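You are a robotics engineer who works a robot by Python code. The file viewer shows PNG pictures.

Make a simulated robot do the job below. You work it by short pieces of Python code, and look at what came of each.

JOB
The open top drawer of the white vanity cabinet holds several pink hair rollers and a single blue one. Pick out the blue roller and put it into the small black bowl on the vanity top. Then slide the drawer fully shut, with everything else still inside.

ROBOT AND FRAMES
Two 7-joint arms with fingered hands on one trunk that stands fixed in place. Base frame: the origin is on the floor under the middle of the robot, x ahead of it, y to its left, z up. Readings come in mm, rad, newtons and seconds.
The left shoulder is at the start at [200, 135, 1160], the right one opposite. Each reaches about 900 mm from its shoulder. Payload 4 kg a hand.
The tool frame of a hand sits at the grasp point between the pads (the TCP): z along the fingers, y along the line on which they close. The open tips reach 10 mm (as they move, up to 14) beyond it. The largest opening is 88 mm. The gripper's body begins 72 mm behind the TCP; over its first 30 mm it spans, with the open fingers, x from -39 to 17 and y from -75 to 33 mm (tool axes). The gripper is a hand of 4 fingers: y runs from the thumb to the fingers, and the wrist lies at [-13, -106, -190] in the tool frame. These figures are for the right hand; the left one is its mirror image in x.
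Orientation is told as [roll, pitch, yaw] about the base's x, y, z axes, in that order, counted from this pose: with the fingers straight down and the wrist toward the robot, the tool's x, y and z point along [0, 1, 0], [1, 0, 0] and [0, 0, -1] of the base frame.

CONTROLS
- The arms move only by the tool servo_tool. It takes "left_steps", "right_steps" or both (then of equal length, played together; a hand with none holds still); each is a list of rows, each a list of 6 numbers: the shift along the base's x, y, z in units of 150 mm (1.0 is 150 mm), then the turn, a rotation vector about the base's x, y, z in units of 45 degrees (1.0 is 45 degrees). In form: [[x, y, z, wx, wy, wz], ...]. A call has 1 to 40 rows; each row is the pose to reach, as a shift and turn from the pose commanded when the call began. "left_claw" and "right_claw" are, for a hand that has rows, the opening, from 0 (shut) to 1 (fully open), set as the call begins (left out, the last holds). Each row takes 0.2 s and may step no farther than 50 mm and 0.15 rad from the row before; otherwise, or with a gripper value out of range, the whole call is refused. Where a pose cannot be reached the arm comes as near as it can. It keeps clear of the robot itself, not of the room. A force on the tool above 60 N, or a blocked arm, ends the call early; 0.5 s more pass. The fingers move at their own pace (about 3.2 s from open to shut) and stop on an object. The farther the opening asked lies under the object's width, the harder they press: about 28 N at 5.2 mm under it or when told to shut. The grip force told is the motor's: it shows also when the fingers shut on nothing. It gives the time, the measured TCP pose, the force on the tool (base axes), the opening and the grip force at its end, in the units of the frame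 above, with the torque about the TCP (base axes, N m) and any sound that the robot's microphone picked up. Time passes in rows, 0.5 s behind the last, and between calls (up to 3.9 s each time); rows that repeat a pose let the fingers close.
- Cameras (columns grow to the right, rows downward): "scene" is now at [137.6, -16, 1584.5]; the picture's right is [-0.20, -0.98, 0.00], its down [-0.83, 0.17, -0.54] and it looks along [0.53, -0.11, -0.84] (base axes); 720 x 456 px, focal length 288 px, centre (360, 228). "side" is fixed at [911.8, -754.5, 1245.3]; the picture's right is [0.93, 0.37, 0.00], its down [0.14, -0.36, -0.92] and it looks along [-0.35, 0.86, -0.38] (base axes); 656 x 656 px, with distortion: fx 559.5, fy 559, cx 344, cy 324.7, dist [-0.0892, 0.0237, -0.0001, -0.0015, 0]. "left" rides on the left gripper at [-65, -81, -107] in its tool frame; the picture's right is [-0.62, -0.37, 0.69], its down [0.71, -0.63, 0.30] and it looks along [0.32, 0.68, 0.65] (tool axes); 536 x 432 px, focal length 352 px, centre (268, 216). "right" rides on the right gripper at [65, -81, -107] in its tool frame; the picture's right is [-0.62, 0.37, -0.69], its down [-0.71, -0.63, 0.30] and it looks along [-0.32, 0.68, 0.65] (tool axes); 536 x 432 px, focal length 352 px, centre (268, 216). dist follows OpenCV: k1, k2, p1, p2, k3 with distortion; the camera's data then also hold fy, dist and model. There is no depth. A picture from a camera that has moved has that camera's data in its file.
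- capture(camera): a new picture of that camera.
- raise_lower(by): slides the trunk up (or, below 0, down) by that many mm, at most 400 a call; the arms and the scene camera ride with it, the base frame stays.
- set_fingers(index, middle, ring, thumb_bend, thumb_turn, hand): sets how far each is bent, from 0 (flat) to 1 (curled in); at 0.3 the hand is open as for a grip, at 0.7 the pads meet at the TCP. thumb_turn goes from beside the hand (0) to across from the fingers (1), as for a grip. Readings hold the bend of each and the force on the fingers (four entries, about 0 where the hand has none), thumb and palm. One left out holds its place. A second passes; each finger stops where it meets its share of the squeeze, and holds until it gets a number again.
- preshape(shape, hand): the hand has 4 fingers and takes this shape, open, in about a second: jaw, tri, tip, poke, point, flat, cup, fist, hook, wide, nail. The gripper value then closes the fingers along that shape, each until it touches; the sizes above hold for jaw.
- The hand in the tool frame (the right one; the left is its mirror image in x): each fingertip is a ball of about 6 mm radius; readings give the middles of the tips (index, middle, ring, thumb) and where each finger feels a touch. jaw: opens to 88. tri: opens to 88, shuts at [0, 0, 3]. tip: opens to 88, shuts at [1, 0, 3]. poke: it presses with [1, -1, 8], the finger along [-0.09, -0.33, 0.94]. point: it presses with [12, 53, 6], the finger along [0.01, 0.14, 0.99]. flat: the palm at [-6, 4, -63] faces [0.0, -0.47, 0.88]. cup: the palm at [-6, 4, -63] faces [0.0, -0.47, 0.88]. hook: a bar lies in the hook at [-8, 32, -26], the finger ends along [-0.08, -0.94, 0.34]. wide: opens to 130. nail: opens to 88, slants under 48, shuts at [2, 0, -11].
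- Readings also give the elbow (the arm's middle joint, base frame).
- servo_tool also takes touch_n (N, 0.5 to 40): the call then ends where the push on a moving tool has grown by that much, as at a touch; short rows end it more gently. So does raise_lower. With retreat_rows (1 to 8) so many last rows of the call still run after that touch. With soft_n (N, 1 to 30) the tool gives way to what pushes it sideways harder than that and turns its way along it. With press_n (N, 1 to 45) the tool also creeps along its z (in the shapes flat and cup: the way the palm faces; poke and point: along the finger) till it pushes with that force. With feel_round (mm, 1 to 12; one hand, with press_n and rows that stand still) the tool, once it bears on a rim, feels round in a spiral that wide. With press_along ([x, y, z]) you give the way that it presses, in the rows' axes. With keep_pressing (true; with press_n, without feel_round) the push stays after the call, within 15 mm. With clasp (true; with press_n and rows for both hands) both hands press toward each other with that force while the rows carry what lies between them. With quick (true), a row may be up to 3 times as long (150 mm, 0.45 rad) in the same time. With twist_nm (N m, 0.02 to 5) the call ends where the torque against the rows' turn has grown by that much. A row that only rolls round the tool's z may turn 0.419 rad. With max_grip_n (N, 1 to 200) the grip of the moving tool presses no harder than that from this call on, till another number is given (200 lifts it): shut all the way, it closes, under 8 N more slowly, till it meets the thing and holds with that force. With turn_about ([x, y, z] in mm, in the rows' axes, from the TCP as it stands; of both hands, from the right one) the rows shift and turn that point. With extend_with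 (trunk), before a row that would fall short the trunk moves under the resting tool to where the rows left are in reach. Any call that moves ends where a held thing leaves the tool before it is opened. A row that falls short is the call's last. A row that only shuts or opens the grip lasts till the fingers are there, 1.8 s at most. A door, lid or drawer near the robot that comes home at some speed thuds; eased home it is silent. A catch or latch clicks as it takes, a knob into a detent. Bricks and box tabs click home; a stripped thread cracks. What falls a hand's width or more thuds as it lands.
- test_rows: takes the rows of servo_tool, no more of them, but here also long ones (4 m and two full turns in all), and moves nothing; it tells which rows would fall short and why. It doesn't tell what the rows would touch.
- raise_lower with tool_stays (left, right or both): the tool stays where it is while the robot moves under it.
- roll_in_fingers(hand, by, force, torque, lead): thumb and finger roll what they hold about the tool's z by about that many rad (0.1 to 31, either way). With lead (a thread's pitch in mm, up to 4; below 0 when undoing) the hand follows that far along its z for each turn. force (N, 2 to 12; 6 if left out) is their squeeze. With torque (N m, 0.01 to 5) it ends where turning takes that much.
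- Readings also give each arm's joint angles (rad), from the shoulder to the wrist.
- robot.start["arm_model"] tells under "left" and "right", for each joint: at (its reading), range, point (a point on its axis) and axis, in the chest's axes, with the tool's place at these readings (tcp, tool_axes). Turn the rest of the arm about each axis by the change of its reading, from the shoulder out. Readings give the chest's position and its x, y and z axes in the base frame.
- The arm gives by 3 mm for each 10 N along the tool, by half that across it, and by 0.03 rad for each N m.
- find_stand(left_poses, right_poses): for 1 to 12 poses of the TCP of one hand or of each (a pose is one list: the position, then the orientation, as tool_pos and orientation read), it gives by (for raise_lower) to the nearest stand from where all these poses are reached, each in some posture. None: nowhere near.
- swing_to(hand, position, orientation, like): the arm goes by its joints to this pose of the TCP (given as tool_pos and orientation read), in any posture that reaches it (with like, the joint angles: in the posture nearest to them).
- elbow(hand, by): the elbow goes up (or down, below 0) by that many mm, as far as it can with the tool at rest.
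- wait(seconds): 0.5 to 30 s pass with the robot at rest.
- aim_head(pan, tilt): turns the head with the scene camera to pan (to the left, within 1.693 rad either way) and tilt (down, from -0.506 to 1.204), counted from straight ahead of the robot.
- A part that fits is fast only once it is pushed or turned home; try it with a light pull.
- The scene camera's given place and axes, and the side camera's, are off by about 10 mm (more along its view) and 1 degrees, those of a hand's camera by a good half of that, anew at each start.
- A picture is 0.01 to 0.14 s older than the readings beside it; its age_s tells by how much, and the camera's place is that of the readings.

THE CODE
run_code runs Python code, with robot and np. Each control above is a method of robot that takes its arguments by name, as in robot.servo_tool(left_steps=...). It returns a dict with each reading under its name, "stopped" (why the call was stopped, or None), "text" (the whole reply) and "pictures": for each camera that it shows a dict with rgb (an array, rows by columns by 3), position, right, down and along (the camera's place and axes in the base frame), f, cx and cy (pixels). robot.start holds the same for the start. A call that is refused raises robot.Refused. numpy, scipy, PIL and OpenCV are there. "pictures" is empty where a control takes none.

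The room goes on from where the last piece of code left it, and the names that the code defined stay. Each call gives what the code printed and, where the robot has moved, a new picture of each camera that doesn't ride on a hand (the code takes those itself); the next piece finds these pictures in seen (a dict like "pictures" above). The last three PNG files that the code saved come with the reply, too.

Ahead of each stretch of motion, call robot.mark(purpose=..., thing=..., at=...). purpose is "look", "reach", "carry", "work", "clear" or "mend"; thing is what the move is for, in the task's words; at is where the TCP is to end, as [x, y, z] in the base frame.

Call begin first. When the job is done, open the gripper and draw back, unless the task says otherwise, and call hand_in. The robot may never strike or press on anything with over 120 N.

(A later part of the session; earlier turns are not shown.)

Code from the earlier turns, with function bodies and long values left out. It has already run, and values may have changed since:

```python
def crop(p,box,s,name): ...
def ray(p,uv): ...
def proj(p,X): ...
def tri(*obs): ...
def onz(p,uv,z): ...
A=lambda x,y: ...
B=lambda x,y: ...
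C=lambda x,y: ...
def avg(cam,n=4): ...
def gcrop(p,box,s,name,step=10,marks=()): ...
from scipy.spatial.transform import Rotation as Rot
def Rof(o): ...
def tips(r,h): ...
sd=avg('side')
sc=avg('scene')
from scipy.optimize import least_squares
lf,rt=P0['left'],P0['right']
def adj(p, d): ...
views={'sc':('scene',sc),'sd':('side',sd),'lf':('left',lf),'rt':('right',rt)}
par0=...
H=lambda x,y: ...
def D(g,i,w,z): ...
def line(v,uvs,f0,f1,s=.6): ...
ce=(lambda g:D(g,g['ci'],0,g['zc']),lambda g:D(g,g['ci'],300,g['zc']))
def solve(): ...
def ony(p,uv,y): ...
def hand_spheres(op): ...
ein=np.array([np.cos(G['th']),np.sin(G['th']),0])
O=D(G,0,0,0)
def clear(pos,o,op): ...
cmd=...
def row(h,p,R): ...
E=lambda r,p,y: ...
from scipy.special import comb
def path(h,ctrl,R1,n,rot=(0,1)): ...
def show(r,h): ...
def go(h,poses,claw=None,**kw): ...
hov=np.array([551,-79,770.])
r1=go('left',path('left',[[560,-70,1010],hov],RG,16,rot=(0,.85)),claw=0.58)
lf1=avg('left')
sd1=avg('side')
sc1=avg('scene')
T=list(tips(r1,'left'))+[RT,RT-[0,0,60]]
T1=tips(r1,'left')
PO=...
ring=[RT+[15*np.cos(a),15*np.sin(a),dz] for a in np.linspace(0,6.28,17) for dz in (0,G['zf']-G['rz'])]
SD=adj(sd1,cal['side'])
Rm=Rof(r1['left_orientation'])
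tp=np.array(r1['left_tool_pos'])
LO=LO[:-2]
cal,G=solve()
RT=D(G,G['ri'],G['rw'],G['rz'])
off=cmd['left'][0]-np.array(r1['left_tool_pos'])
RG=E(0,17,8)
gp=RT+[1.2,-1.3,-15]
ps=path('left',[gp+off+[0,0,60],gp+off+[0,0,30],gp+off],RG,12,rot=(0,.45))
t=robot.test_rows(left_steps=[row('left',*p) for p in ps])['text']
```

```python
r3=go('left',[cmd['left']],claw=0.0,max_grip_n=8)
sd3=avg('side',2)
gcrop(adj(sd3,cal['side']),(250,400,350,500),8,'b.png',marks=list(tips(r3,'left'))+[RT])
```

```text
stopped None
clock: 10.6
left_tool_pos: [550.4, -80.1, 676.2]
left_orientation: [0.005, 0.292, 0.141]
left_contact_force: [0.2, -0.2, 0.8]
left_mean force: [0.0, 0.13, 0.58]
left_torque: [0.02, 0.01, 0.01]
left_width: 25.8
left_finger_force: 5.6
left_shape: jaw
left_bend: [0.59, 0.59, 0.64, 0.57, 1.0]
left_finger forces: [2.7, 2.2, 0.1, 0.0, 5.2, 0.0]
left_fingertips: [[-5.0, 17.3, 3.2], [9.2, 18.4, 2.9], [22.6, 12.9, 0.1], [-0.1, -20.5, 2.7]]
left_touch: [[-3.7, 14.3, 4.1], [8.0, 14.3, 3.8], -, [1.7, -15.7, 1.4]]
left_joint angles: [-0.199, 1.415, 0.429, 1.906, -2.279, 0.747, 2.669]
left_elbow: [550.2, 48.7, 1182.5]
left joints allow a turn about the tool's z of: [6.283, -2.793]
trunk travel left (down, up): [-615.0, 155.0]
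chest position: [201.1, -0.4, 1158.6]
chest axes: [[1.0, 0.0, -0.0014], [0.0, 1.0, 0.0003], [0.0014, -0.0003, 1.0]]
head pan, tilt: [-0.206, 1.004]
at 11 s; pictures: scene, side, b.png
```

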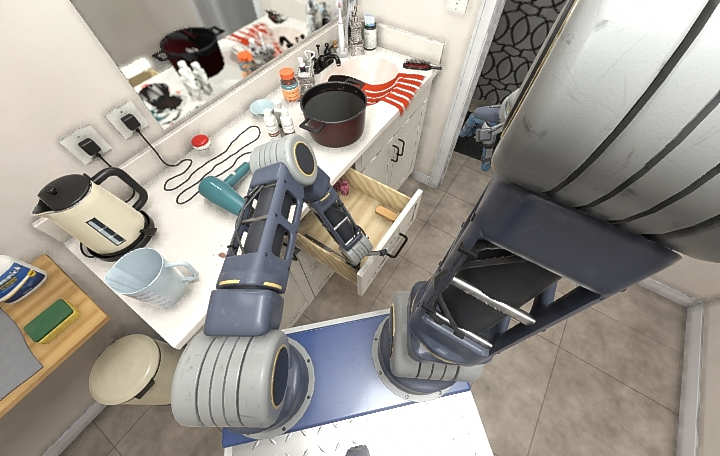

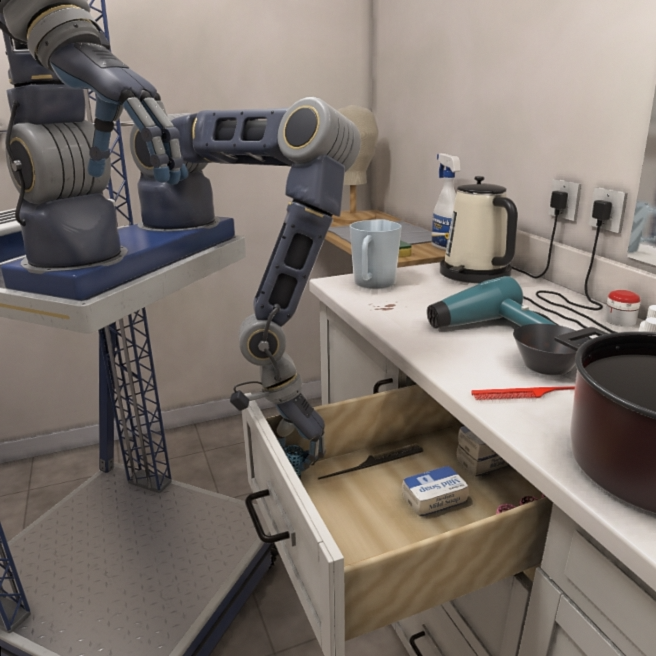

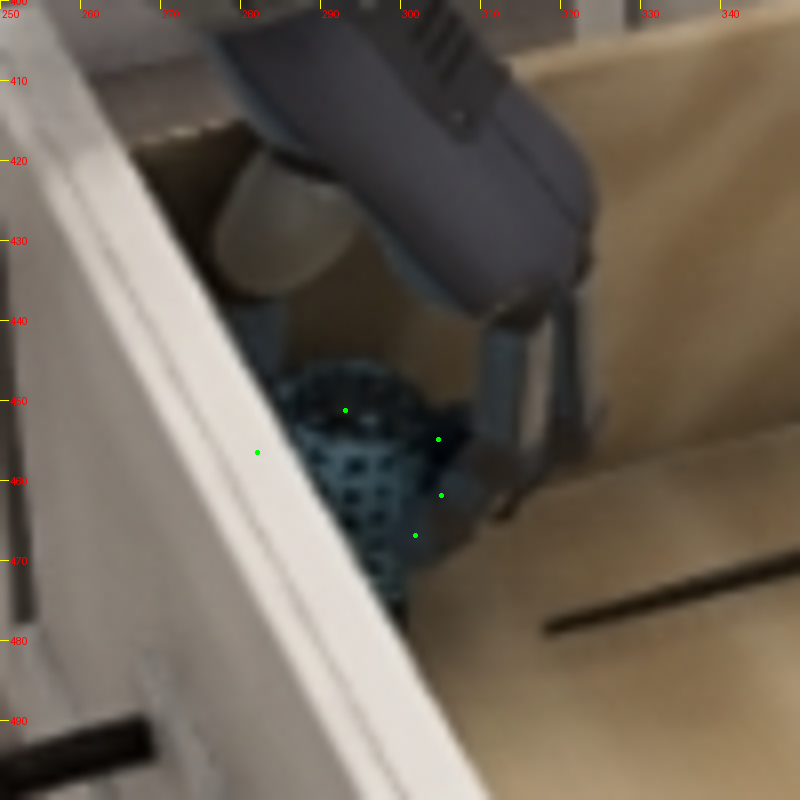

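```python
SD=adj(sd,cal['side']);SC=adj(sc,cal['scene']);LF=adj(lf,cal['left'])
print('pot handle',tri((SC,A(385,70)),(SD,C(622,192)),(LF,H(762,103))),tri((SC,A(300,30)),(SD,C(765,150)),(LF,H(668,146))))
print('dryer nozzle',tri((SC,(249.5,214.5)),(SD,C(130,103)),(LF,H(755,620))))
print('dryer switch',tri((SD,C(500,70)),(LF,H(575,490))))
print('bottle cap',tri((SC,(267,111)),(LF,H(526,201))))
# bowl rim circle from three views
rim=[(LF,H(*p)) for p in [(599,350),(727,300),(690,252),(635,394),(612,308),(690,372),(650,266)]]+[(SC,(180+x/8,100+y/8)) for x,y in [(618,455),(897,425),(775,345),(735,545),(670,378),(850,508)]]+[(SD,C(*p)) for p in [(453,172),(560,135),(620,257),(500,222)]]
def rr(x): return [np.linalg.norm((lambda o,d:o+d*(x[2]-o[2])/d[2])(*ray(p,uv))[:2]-x[:2])-x[3] for p,uv in rim]
S=least_squares(rr,[924,132,872,62]);print('rim',S.x.round(1),S.fun.round(1)); BW=S.x
hb_=np.array([BW[0]-8,BW[1]-1,945])
ps=path('left',[[552,-80,860],[560,-75,980],[760,45,1010],hb_],E(0,9,4),26,rot=(.3,1))
for p,R in ps: print(p.round(0),round((p-O)@ein))
print(robot.test_rows(left_steps=[row('left',*p) for p in ps])['text'])
```

```text
pot handle (array([929.5, -23.4, 935.6]), [1.7, 1.4, 0.7]) (array([977.6,  30.4, 937.8]), [2.8, 0.5, 2.6])
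dryer nozzle (array([706.4, 224.9, 846.3]), [1.9, 1.4, 1.3])
dryer switch (array([873.7, 275.8, 868.4]), [1.5, 1.5])
bottle cap (array([1058.5,  133.5,  955.6]), [1.7, 1.7])
rim [927.3 133.8 870.8  61. ] [ 2.6 -2.2  0.5  0.8 -1.  -2.6 -1.6 -1.8  0.6  0.2 -0.2 -1.   0.5  1.7
  1.5  2.4 -0.4]
[552. -80. 682.] 51
[552. -80. 692.] 51
[552. -80. 707.] 51
[552. -80. 725.] 52
[553. -80. 746.] 52
[555. -79. 770.] 54
[558. -77. 797.] 58
[563. -74. 826.] 63
[571. -69. 855.] 73
[584. -61. 884.] 88
[602. -50. 910.] 108
[624. -37. 932.] 133
[650. -22. 949.] 163
[678.  -5. 961.] 194
[707.  12. 969.] 226
[736.  29. 973.] 259
[764.  45. 975.] 290
[791.  60. 974.] 320
[816.  75. 972.] 348
[839.  88. 968.] 374
[860. 100. 964.] 397
[878. 110. 959.] 417
[894. 119. 954.] 434
[906. 125. 950.] 448
[914. 130. 947.] 457
[919. 133. 945.] 463
every row is in reach
left fingertips at the last pose, as now bent (base frame): [[936.0, 129.0, 940.0], [935.0, 143.0, 940.0], [930.0, 157.0, 944.0], [898.0, 131.0, 947.0]]
at 11 s; pictures: scene, side
```

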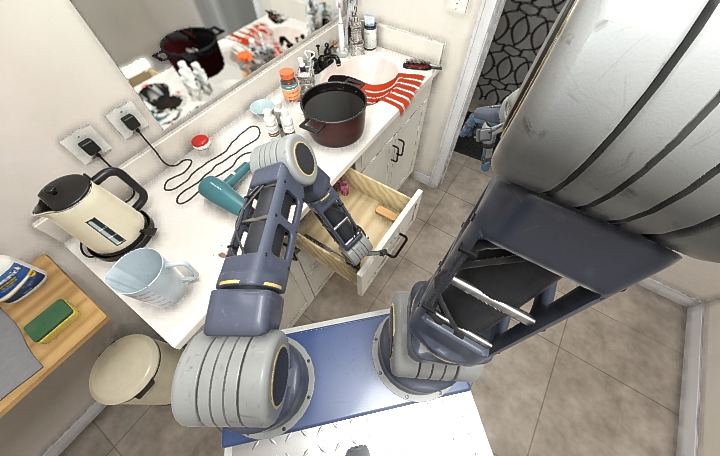

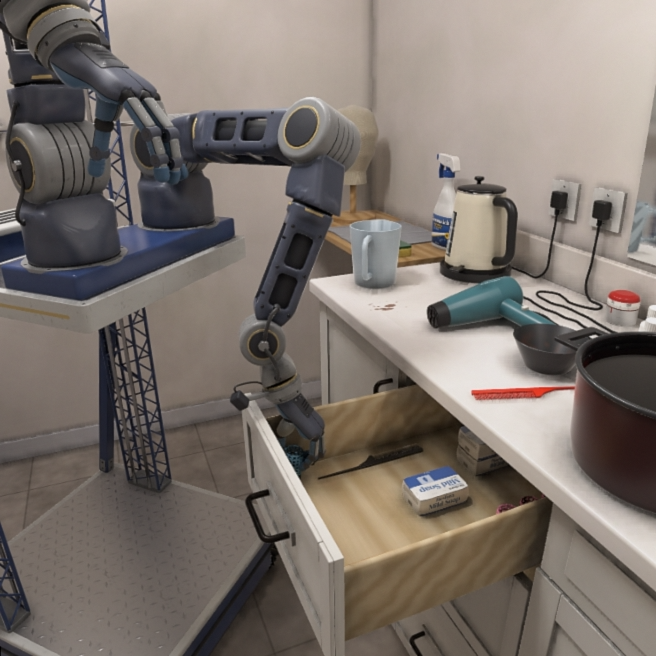

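```python
hb_=np.array([BW[0]-4,BW[1]-1,938])
ps=path('left',[[552,-80,860],[560,-75,980],[770,50,1010],hb_],E(0,9,4),24,rot=(.3,1))
robot.mark(purpose='carry',thing='blue roller',at=hb_.round(1).tolist())
r4=go('left',ps)
lf4=avg('left');sd4=avg('side');sc4=avg('scene')
ring=[[BW[0]+BW[3]*np.cos(a),BW[1]+BW[3]*np.sin(a),BW[2]] for a in np.linspace(0,6.28,25)]+[[BW[0],BW[1],822]]
T4=tips(r4,'left')
gcrop(adj(lf4,cal['left']),(0,0,536,432),2,'a.png',50,marks=list(T4)+ring)
gcrop(adj(sd4,cal['side']),(480,220,640,390),6,'b.png',marks=list(T4)+ring)
gcrop(adj(sc4,cal['scene']),(210,80,330,200),7,'c.png',marks=list(T4)+ring)
```

```text
stopped None
clock: 15.8
left_tool_pos: [923.1, 134.1, 939.0]
left_orientation: [-0.001, 0.154, 0.071]
left_contact_force: [-0.3, 0.4, -0.2]
left_torque: [-0.03, 0.0, 0.0]
left_width: 25.3
left_finger_force: 5.8
left_shape: jaw
left_bend: [0.6, 0.6, 0.64, 0.59, 1.0]
left_finger forces: [2.2, 2.4, 0.0, 0.1, 4.2, 0.0]
left_fingertips: [[-5.6, 17.3, 2.5], [9.2, 18.4, 2.9], [22.6, 12.9, 0.1], [1.3, -21.6, 1.8]]
left_touch: [[-2.0, 13.9, 4.1], [9.0, 12.5, 4.1], -, [0.9, -16.4, 2.0]]
left_joint angles: [0.283, 1.276, 0.723, 0.888, -1.012, 0.742, 0.529]
left_elbow: [545.9, 211.0, 1238.8]
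left joints allow a turn about the tool's z of: [0.698, -0.698]
trunk travel left (down, up): [-615.0, 155.0]
chest position: [201.3, -0.1, 1158.6]
chest axes: [[1.0, 0.0, -0.0016], [0.0, 1.0, 0.0001], [0.0016, -0.0001, 1.0]]
head pan, tilt: [-0.206, 1.004]
at 16 s; pictures: scene, side, a.png, b.png, c.png
```

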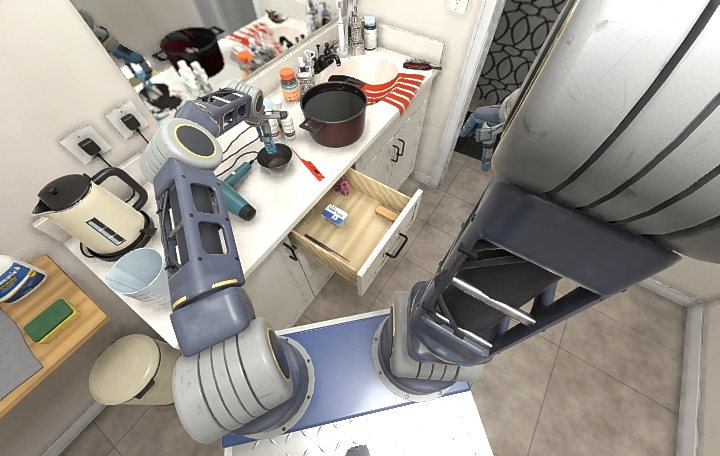

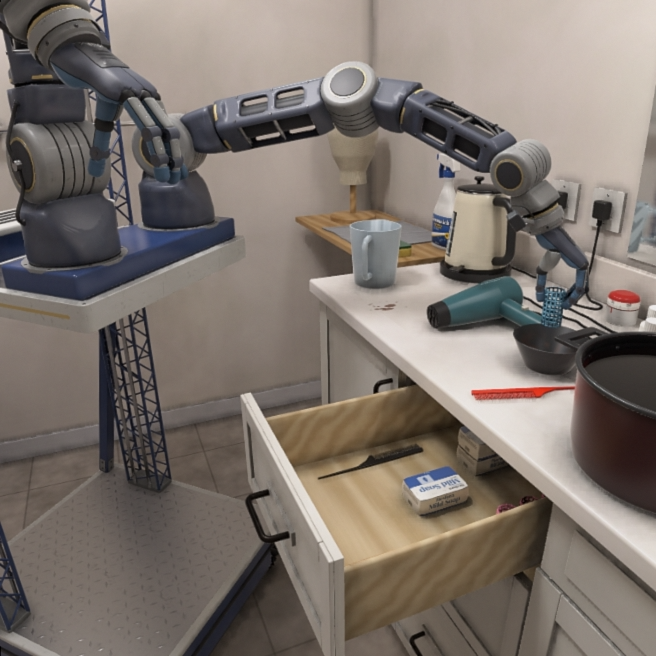

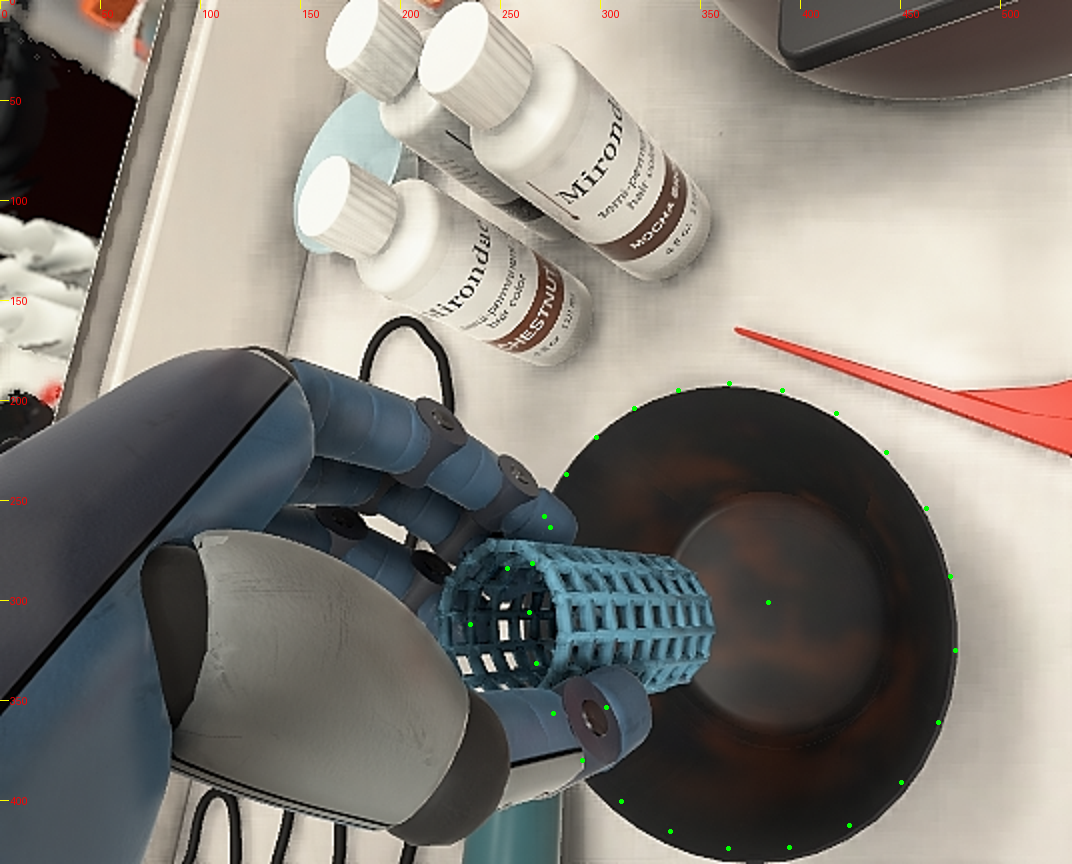

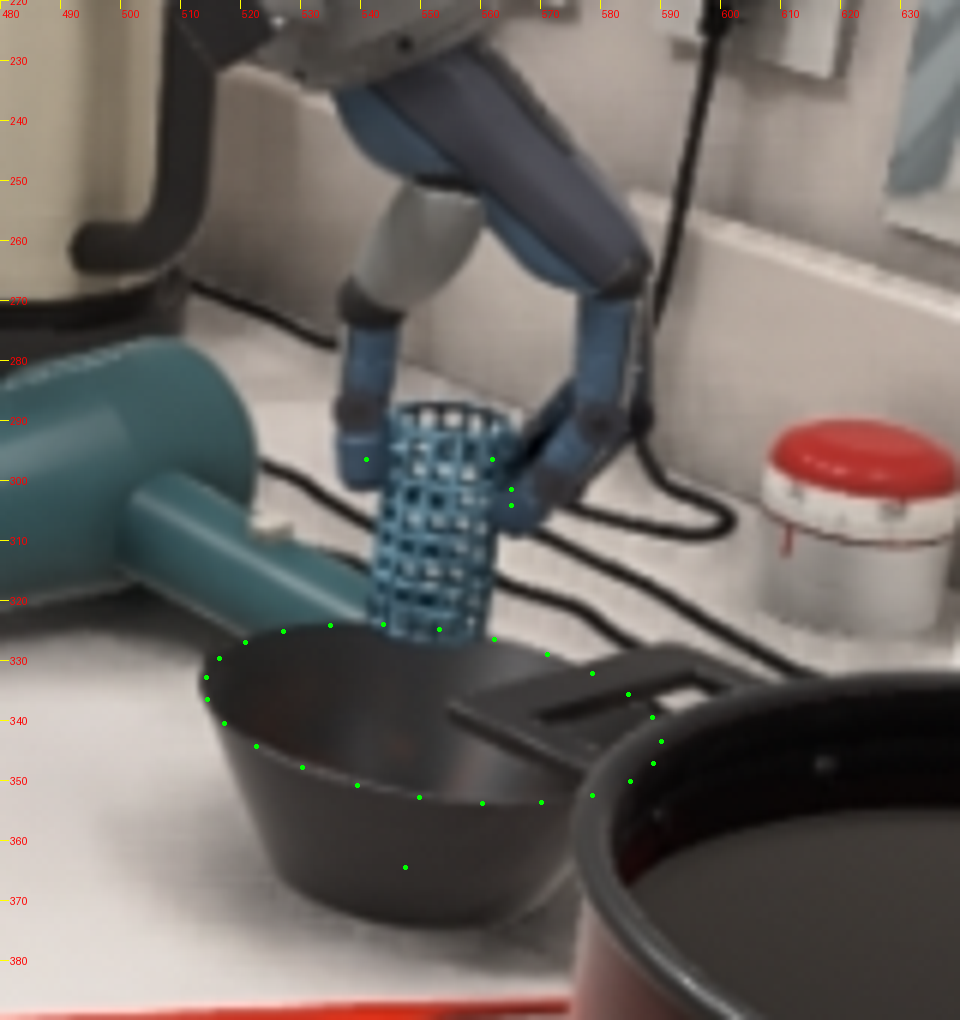

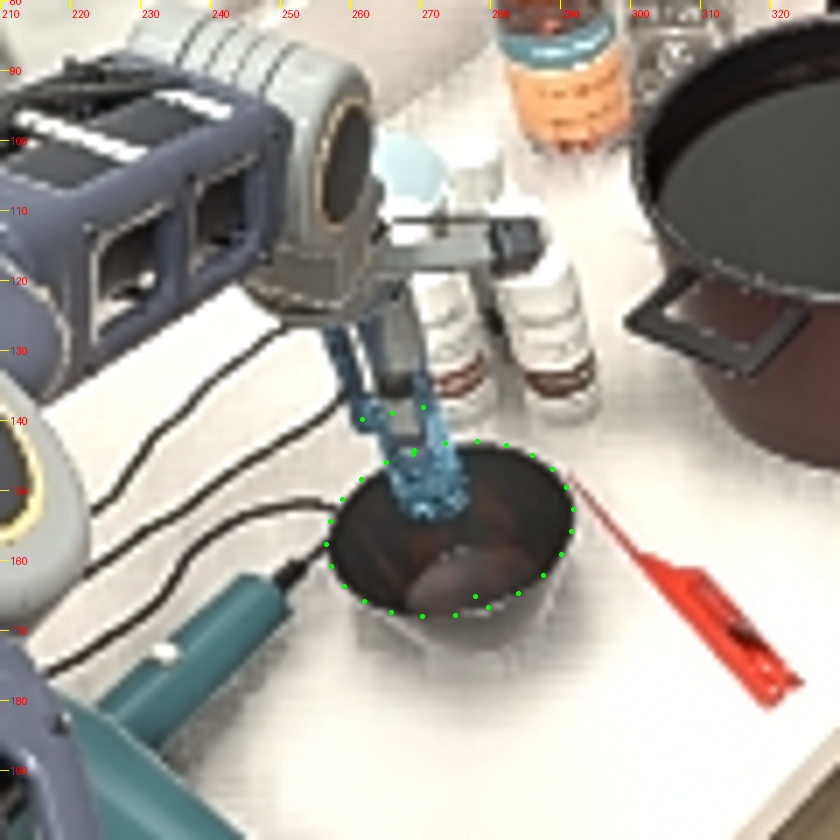

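```python
L4=adj(lf4,cal['left']);S4=adj(sd4,cal['side']);C4=adj(sc4,cal['scene'])
top,e1=tri((L4,H(500,617)),(S4,(480+456/6,220+417/6)));bot,e2=tri((L4,H(663,622)),(S4,(480+426/6,220+628/6)))
ax=(top-bot)/np.linalg.norm(top-bot);print(top,e1,bot,e2,np.linalg.norm(top-bot),np.degrees(ax[:2]))
print('floor',[onz(L4,H(*p),823) for p in [(777,610),(885,600),(770,492),(785,728)]])
u=np.cross(ax,[0,1,0]);u/=np.linalg.norm(u);v=np.cross(ax,u)
ring=[c+15.5*(np.cos(a)*u+np.sin(a)*v) for c in (top,bot) for a in np.linspace(0,6.28,17)]
gcrop(L4,(180,230,400,400),4,'a.png',50,marks=ring)
gcrop(S4,(520,270,590,340),10,'b.png',marks=ring)
gcrop(C4,(250,125,295,170),14,'c.png',marks=ring)
```

```text
[922.7 137.  954.1] [0.4, 0.4] [922.6 137.6 892.7] [0.6, 0.6] 61.40301295539167 [ 0.09331102 -0.55986614]
floor [array([923.6, 132.5, 823. ]), array([907.9, 104. , 823. ]), array([955.2, 110.6, 823. ]), array([894.4, 152.5, 823. ])]
at 16 s; pictures: a.png, b.png, c.png
```

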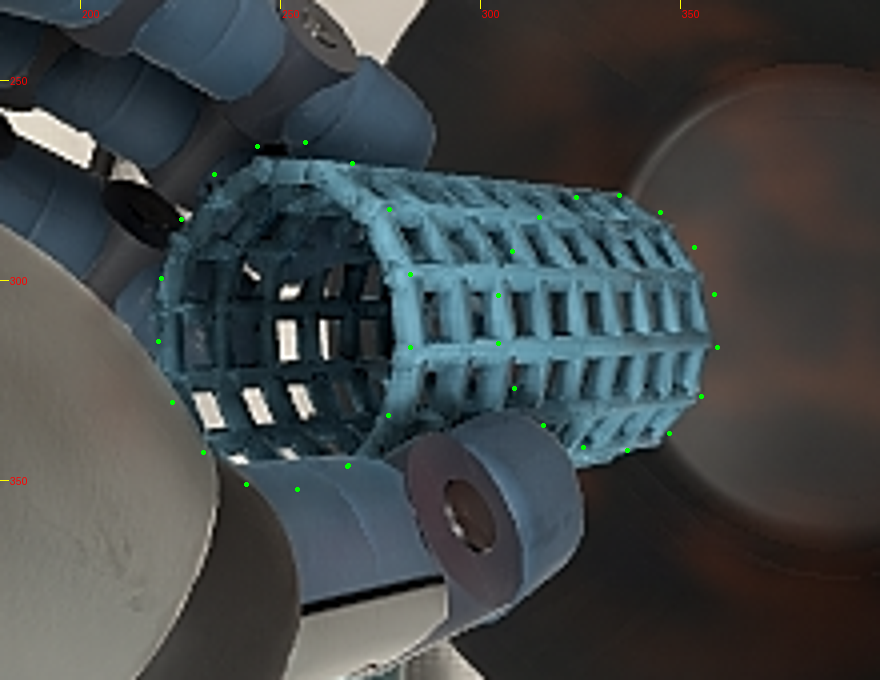

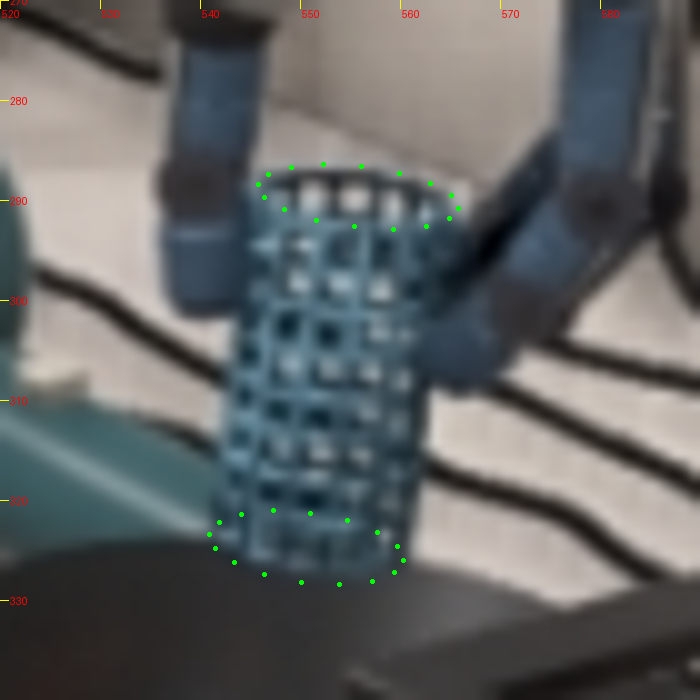

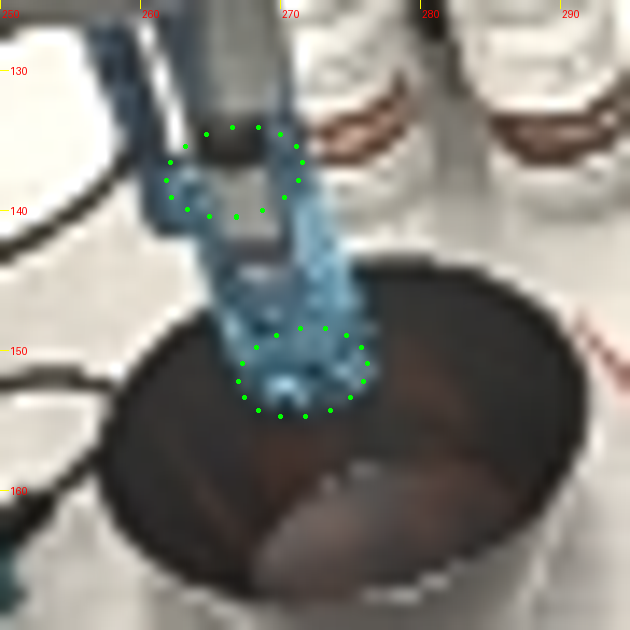

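```python
p0,Q=cmd['left']; tgt=p0+[1,-3.5,0]
ps=[(np.r_[p0[:2]+(tgt[:2]-p0[:2])*k/4,p0[2]+(875-p0[2])*k/4],Q) for k in range(1,5)]+[(np.r_[tgt[:2],z],Q) for z in np.arange(873,859,-1.5)]
robot.mark(purpose='carry',thing='blue roller',at=[924,130,868])
r5=go('left',ps,touch_n=2)
lf5=avg('left',2);sd5=avg('side',2)
gcrop(adj(lf5,cal['left']),(0,0,536,432),2,'a.png',50)
gcrop(adj(sd5,cal['side']),(480,220,640,390),6,'b.png')
```

```text
stopped stopped in row 13 (left hand): the force on the tool changed by as much as was asked; the commanded pose now lies on the row's line, as far along as the tool got
clock: 20.6
left_tool_pos: [924.8, 129.4, 864.6]
left_orientation: [-0.001, 0.153, 0.071]
left_contact_force: [-0.5, 0.2, 2.2]
left_torque: [0.01, -0.05, 0.0]
left_width: 26.2
left_finger_force: 6.9
left_shape: jaw
left_bend: [0.61, 0.61, 0.64, 0.57, 1.0]
left_finger forces: [2.5, 2.8, 0.1, 0.1, 4.8, 0.0]
left_fingertips: [[-5.6, 17.3, 2.5], [9.1, 17.9, 2.4], [22.6, 12.9, 0.1], [0.1, -19.8, 1.7]]
left_touch: [[-1.9, 13.3, 3.4], [8.1, 13.1, 3.2], -, [0.6, -15.4, 1.7]]
left_joint angles: [0.239, 1.398, 0.656, 0.829, -1.028, 0.648, 0.553]
left_elbow: [556.3, 197.7, 1191.6]
left joints allow a turn about the tool's z of: [0.524, -0.698]
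trunk travel left (down, up): [-615.0, 155.0]
chest position: [201.3, -0.1, 1158.6]
chest axes: [[1.0, 0.0, -0.0015], [0.0, 1.0, 0.0001], [0.0015, -0.0001, 1.0]]
head pan, tilt: [-0.206, 1.004]
stopped in row 13 (left hand): the force on the tool changed by as much as was asked; the commanded pose now lies on the row's line, as far along as the tool got
at 21 s; pictures: scene, side, a.png, b.png
```

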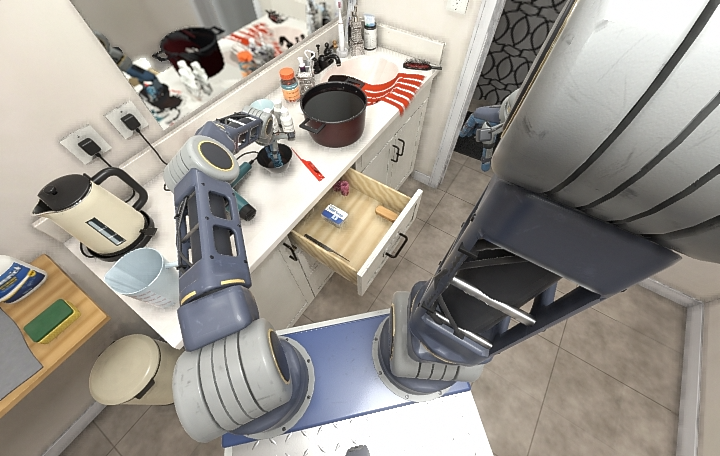

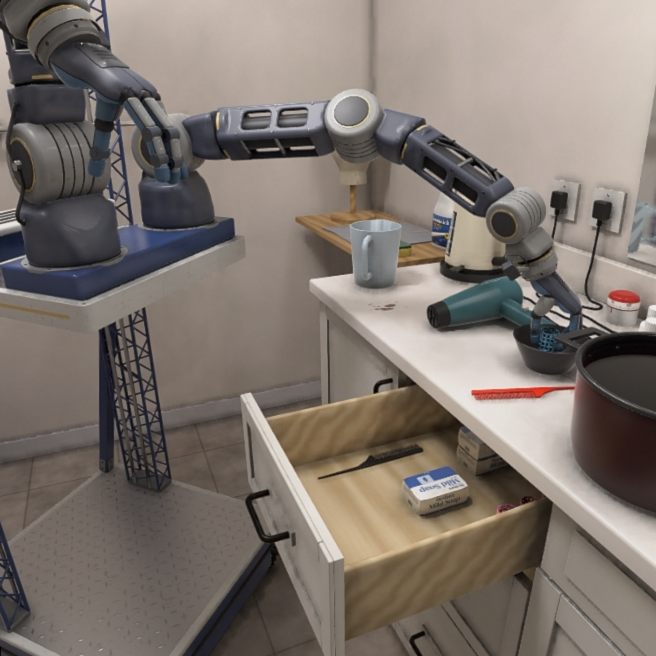

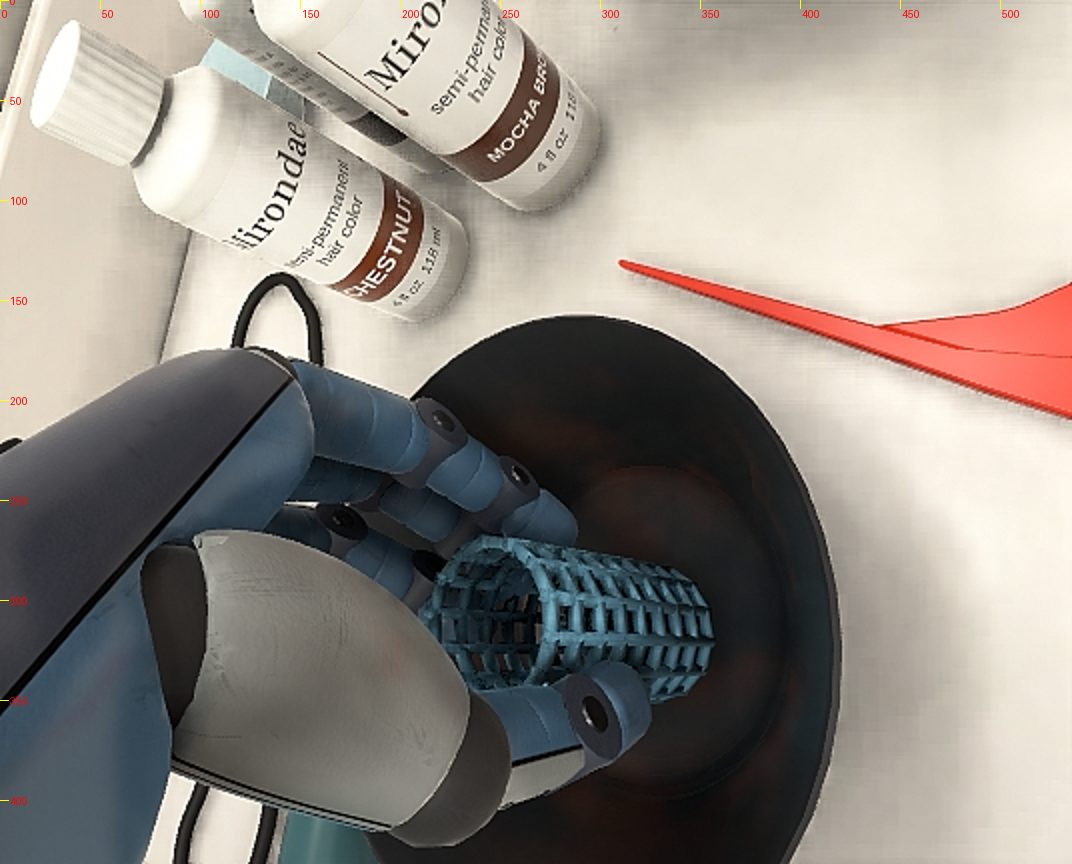

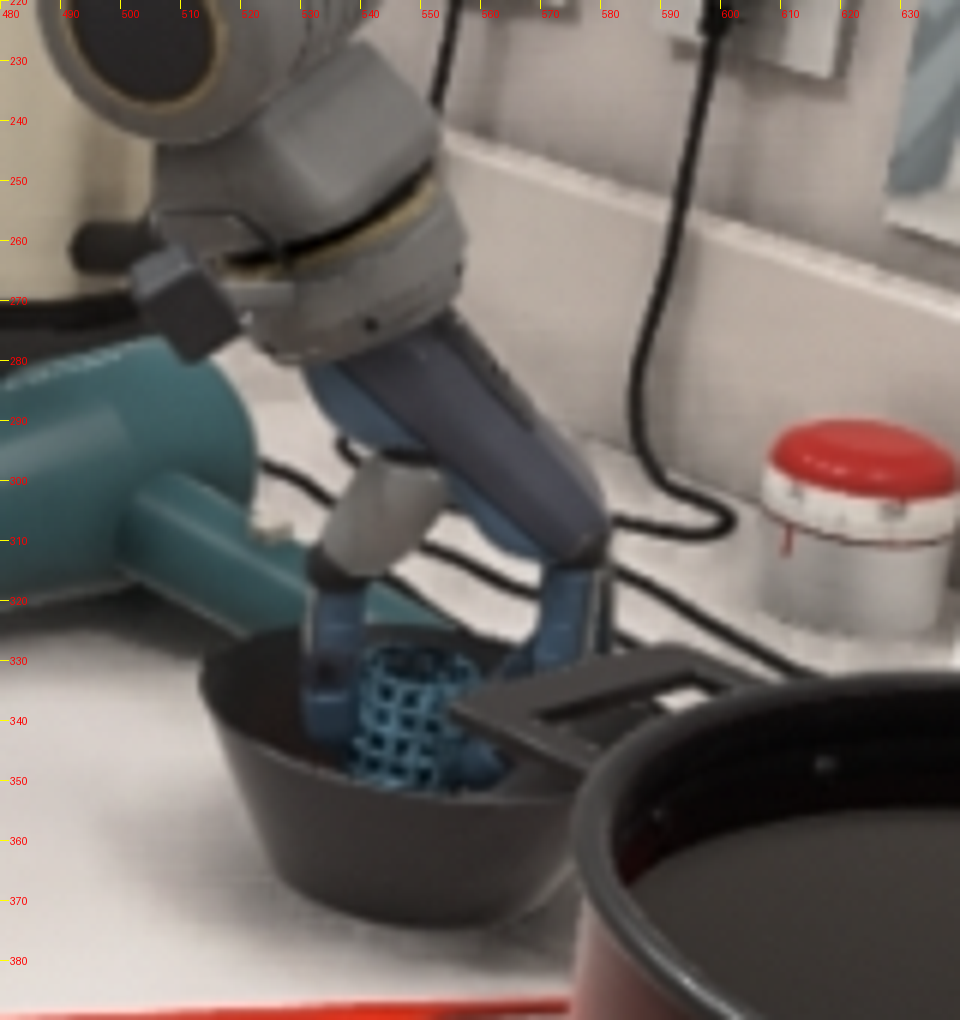

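```python
p0,Q=cmd['left']; lp=np.array([780,155,1060.])
robot.mark(purpose='clear',thing='blue roller',at=lp.tolist())
ps=[(p0,Q)]*4+path('left',[p0+[0,0,100],p0+[0,0,160],lp],E(0,0,4),14,rot=(.3,1))
r6=go('left',ps,claw=0.6)
sd6=avg('side');sc6=avg('scene');lf6=avg('left',2)
ein=np.array([np.cos(G['th']),np.sin(G['th']),0]); ew=np.array([ein[1],-ein[0],0]); O=D(G,0,0,0)
RP=E(0,-43,np.degrees(G['th']))
pre=D(G,-88,188,674)
psR=path('right',[[505,-335,900],D(G,-170,195,680),pre],RP,20,rot=(0,.8))
for p,R in psR[8:]: print(p.round(0),round((p-O)@ein))
print(robot.test_rows(right_steps=[row('right',*p) for p in psR]+[row('right',D(G,i,188,674),RP) for i in range(-50,241,29)])['text'])
gcrop(adj(sd6,cal['side']),(440,440,656,656),4.5,'a.png',20,marks=[D(G,i,G['W']+3,z) for i in (263,283,303) for z in (G['zt'],700,605)])
gcrop(adj(lf6,cal['left']),(0,0,536,432),2,'b.png',50)
```

```text
stopped None
clock: 25.4
left_tool_pos: [780.9, 157.6, 1063.3]
left_orientation: [-0.001, 0.005, 0.074]
left_contact_force: [-0.4, 0.4, -0.1]
left_torque: [0.02, 0.02, -0.02]
left_width: 51.7
left_finger_force: 0.1
left_shape: jaw
left_bend: [0.46, 0.46, 0.46, 0.47, 1.0]
left_finger forces: [0.1, 0.0, 0.0, 0.1, 0.0, 0.0]
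left_fingertips: [[-5.3, 32.2, 3.3], [8.4, 32.0, 3.3], [23.2, 33.2, 0.7], [0.2, -33.5, 1.2]]
left_joint angles: [0.475, 0.611, 0.574, 1.794, -1.143, 0.332, 0.997]
left_elbow: [415.7, 222.5, 1435.1]
left joints allow a turn about the tool's z of: [2.443, -2.443]
trunk travel left (down, up): [-615.0, 155.0]
chest position: [201.0, 0.0, 1158.5]
chest axes: [[1.0, 0.0, -0.0013], [0.0, 1.0, 0.0], [0.0013, 0.0, 1.0]]
head pan, tilt: [-0.206, 1.004]
[ 509. -330.  950.] -156
[ 507. -329.  912.] -156
[ 506. -327.  875.] -156
[ 505. -324.  838.] -155
[ 505. -320.  802.] -152
[ 506. -315.  769.] -148
[ 508. -309.  739.] -141
[ 513. -301.  713.] -133
[ 519. -291.  693.] -121
[ 527. -280.  680.] -107
[ 535. -270.  675.] -95
[ 540. -265.  674.] -88
right hand would fall short: row 28, 29, 30, 31 (row 28: joint 2, 7 at its end (1 is at the shoulder); short by 21.0 mm and 0.017 rad; another posture of the arm reaches the last pose; with extend_with the robot looks for a place from which the rows are in reach)
right fingertips at the last pose, as now bent (base frame): [[795.0, -5.0, 707.0], [806.0, -14.0, 707.0], [814.0, -25.0, 709.0], [747.0, -60.0, 640.0]]
at 25 s; pictures: scene, side, a.png, b.png
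```

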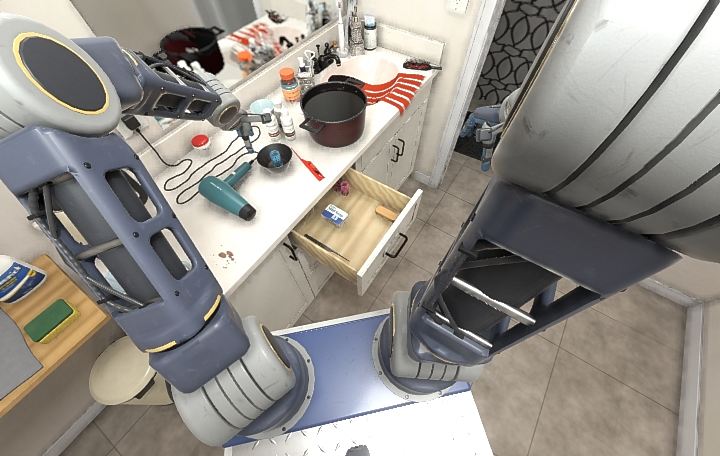

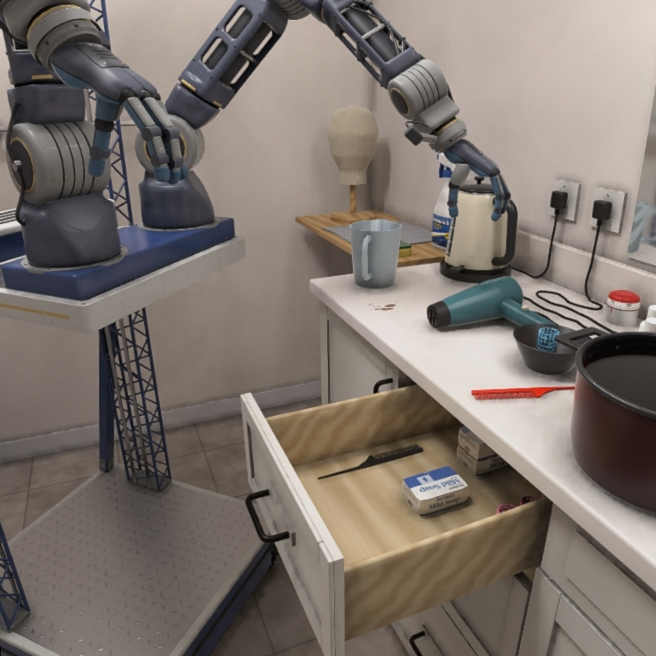

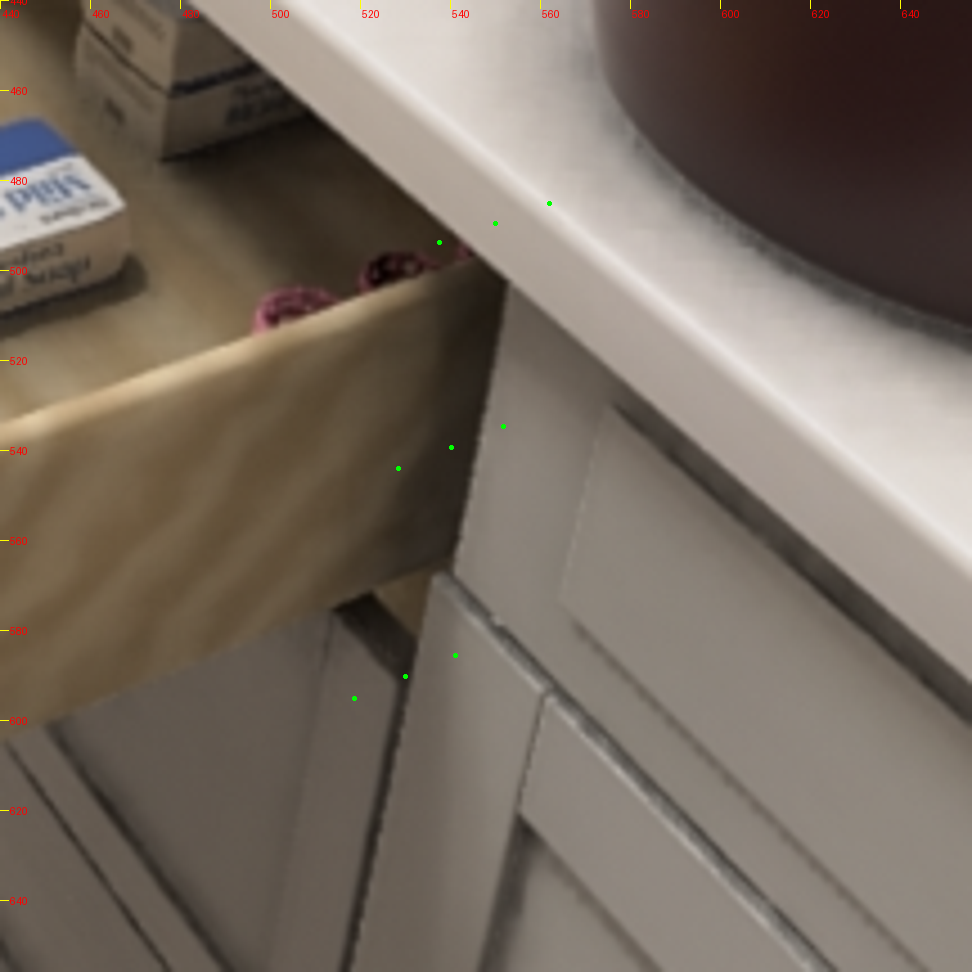

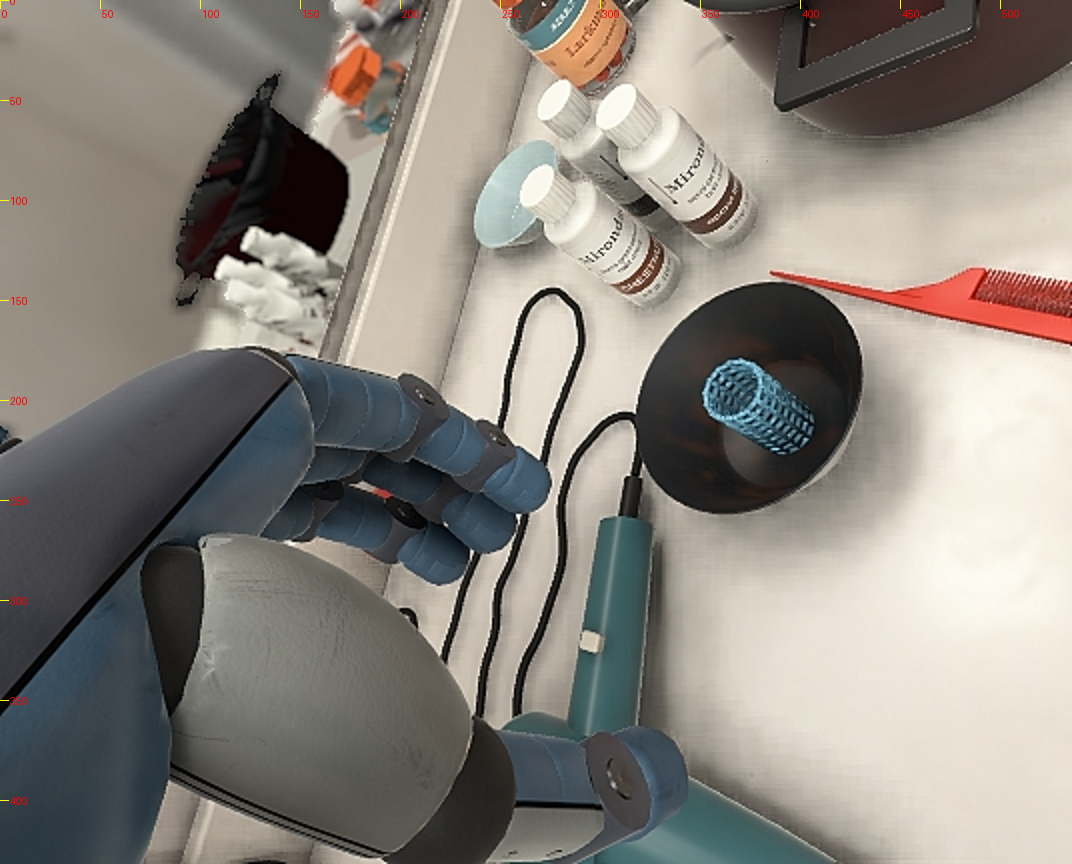

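```python
for rl,pt,yw,z in [(0,-35,44.7,678),(0,-25,44.7,680),(0,-35,35,678),(0,-35,25,678),(0,-25,30,680),(-20,-35,44.7,678),(20,-35,44.7,678),(0,-15,44.7,672)]:
    RP=E(rl,pt,yw); pre=D(G,-92,188,z)
    psR=path('right',[[505,-335,900],D(G,-170,195,z+6),pre],RP,20,rot=(0,.8))
    print(rl,pt,yw,robot.test_rows(right_steps=[row('right',*p) for p in psR]+[row('right',D(G,i,188,z),RP) for i in range(-70,251,20)])['text'].split('\n')[0])
```

```text
0 -35 44.7 right hand would fall short: row 35, 36, 37 (row 35: joint 2, 7 at its end (1 is at the shoulder); short by 20.0 mm and 0.017 rad; another posture of the arm reaches the last pose; with extend_with the robot looks for a place from which the rows are in reach)
0 -25 44.7 every row is in reach
0 -35 35 right hand would fall short: row 14, 15, 16, 17, 18, 19, 20, 21, 22, 23, 24, 25, 26, 27, 28, 29, 30, 31, 32, 33, 34, 35, 36, 37 (row 14: joint 2, 7 at its end (1 is at the shoulder); short by 33.0 mm and 0.07 rad; another posture of the arm reaches the last pose; with extend_with the robot looks for a place from which the rows are in reach)
0 -35 25 right hand would fall short: row 14, 15, 16, 17, 18, 19, 20, 21, 22, 23, 24, 25, 26, 27, 28, 29, 30, 31, 32, 33, 34, 35, 36, 37 (row 14: joint 2, 3 at its end (1 is at the shoulder); short by 31.0 mm and 0.052 rad; another posture of the arm reaches the last pose; with extend_with the robot looks for a place from which the rows are in reach)
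0 -25 30 every row is in reach
-20 -35 44.7 right hand would fall short: row 13, 14, 15, 16, 17, 18, 19, 20, 21, 22, 23, 24, 25, 26, 27, 28, 29, 30, 31, 32, 33, 34, 35, 36, 37 (row 13: joint 2, 3 at its end (1 is at the shoulder); short by 4.0 mm and 0.0 rad; another posture of the arm reaches the last pose; with extend_with the robot looks for a place from which the rows are in reach)
20 -35 44.7 every row is in reach
0 -15 44.7 every row is in reach
at 25 s; pictures: scene, side
```

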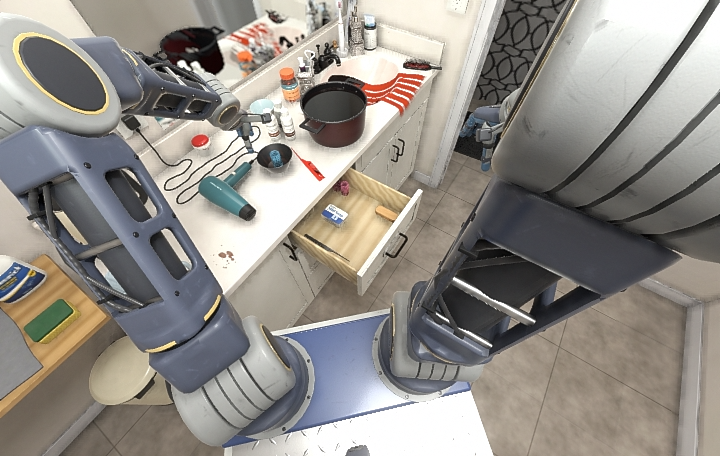

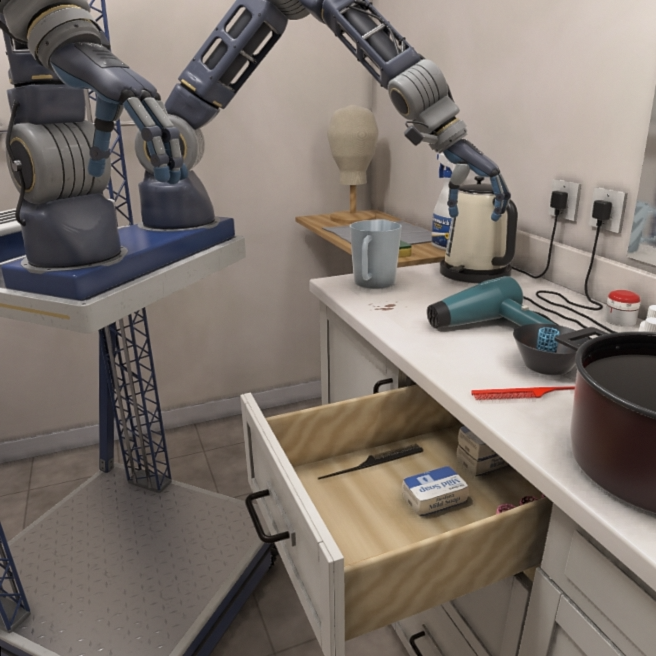

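```python
RP=E(0,-21,np.degrees(G['th'])); ZP=669; WP=188
pre=D(G,-110,WP,ZP)
psR=path('right',[[505,-335,900],D(G,-175,195,ZP+15),pre],RP,19,rot=(0,.8))
t=robot.test_rows(right_steps=[row('right',*p) for p in psR]+[row('right',D(G,i,WP,ZP),RP) for i in range(-90,241,20)])['text'];print(t)
if 'every row' in t:
    robot.mark(purpose='reach',thing='top drawer handle',at=pre.round(1).tolist())
    r7=go('right',psR,claw=0.45)
    sd7=avg('side');sc7=avg('scene');rt7=avg('right',2)
    M=list(tips(r7,'right'))+[D(G,G['hi'],w,G['hz']) for w in (160,197,235)]
    gcrop(adj(sd7,cal['side']),(100,370,350,600),4,'a.png',20,marks=M)
    gcrop(adj(rt7,cal['right']),(0,0,536,432),2,'b.png',50,marks=M)
```

```text
every row is in reach
right fingertips at the last pose, as now bent (base frame): [[794.0, -5.0, 686.0], [805.0, -14.0, 685.0], [814.0, -25.0, 688.0], [732.0, -74.0, 651.0]]
stopped None
clock: 32.7
right_tool_pos: [522.0, -278.4, 671.2]
right_orientation: [-0.002, -0.37, 0.777]
right_contact_force: [0.1, -1.2, 0.2]
right_torque: [0.02, -0.02, -0.01]
right_width: 37.5
right_finger_force: 0.1
right_shape: jaw
right_bend: [0.52, 0.52, 0.52, 0.53, 1.0]
right_finger forces: [0.0, 0.0, 0.0, 0.1, 0.0, 0.0]
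right_fingertips: [[4.5, 26.4, 3.2], [-8.4, 25.6, 2.4], [-23.4, 26.4, -0.5], [-0.3, -26.3, 3.2]]
right_joint angles: [1.564, 1.763, 0.623, 1.77, 0.407, 0.332, -2.667]
right_elbow: [225.0, -481.5, 1061.6]
right joints allow a turn about the tool's z of: [0.698, -4.189]
trunk travel left (down, up): [-615.0, 155.0]
chest position: [201.1, -0.4, 1159.0]
chest axes: [[1.0, 0.0, -0.0014], [0.0, 1.0, 0.0003], [0.0014, -0.0003, 1.0]]
head pan, tilt: [-0.206, 1.004]
at 33 s; pictures: scene, side, a.png, b.png
```

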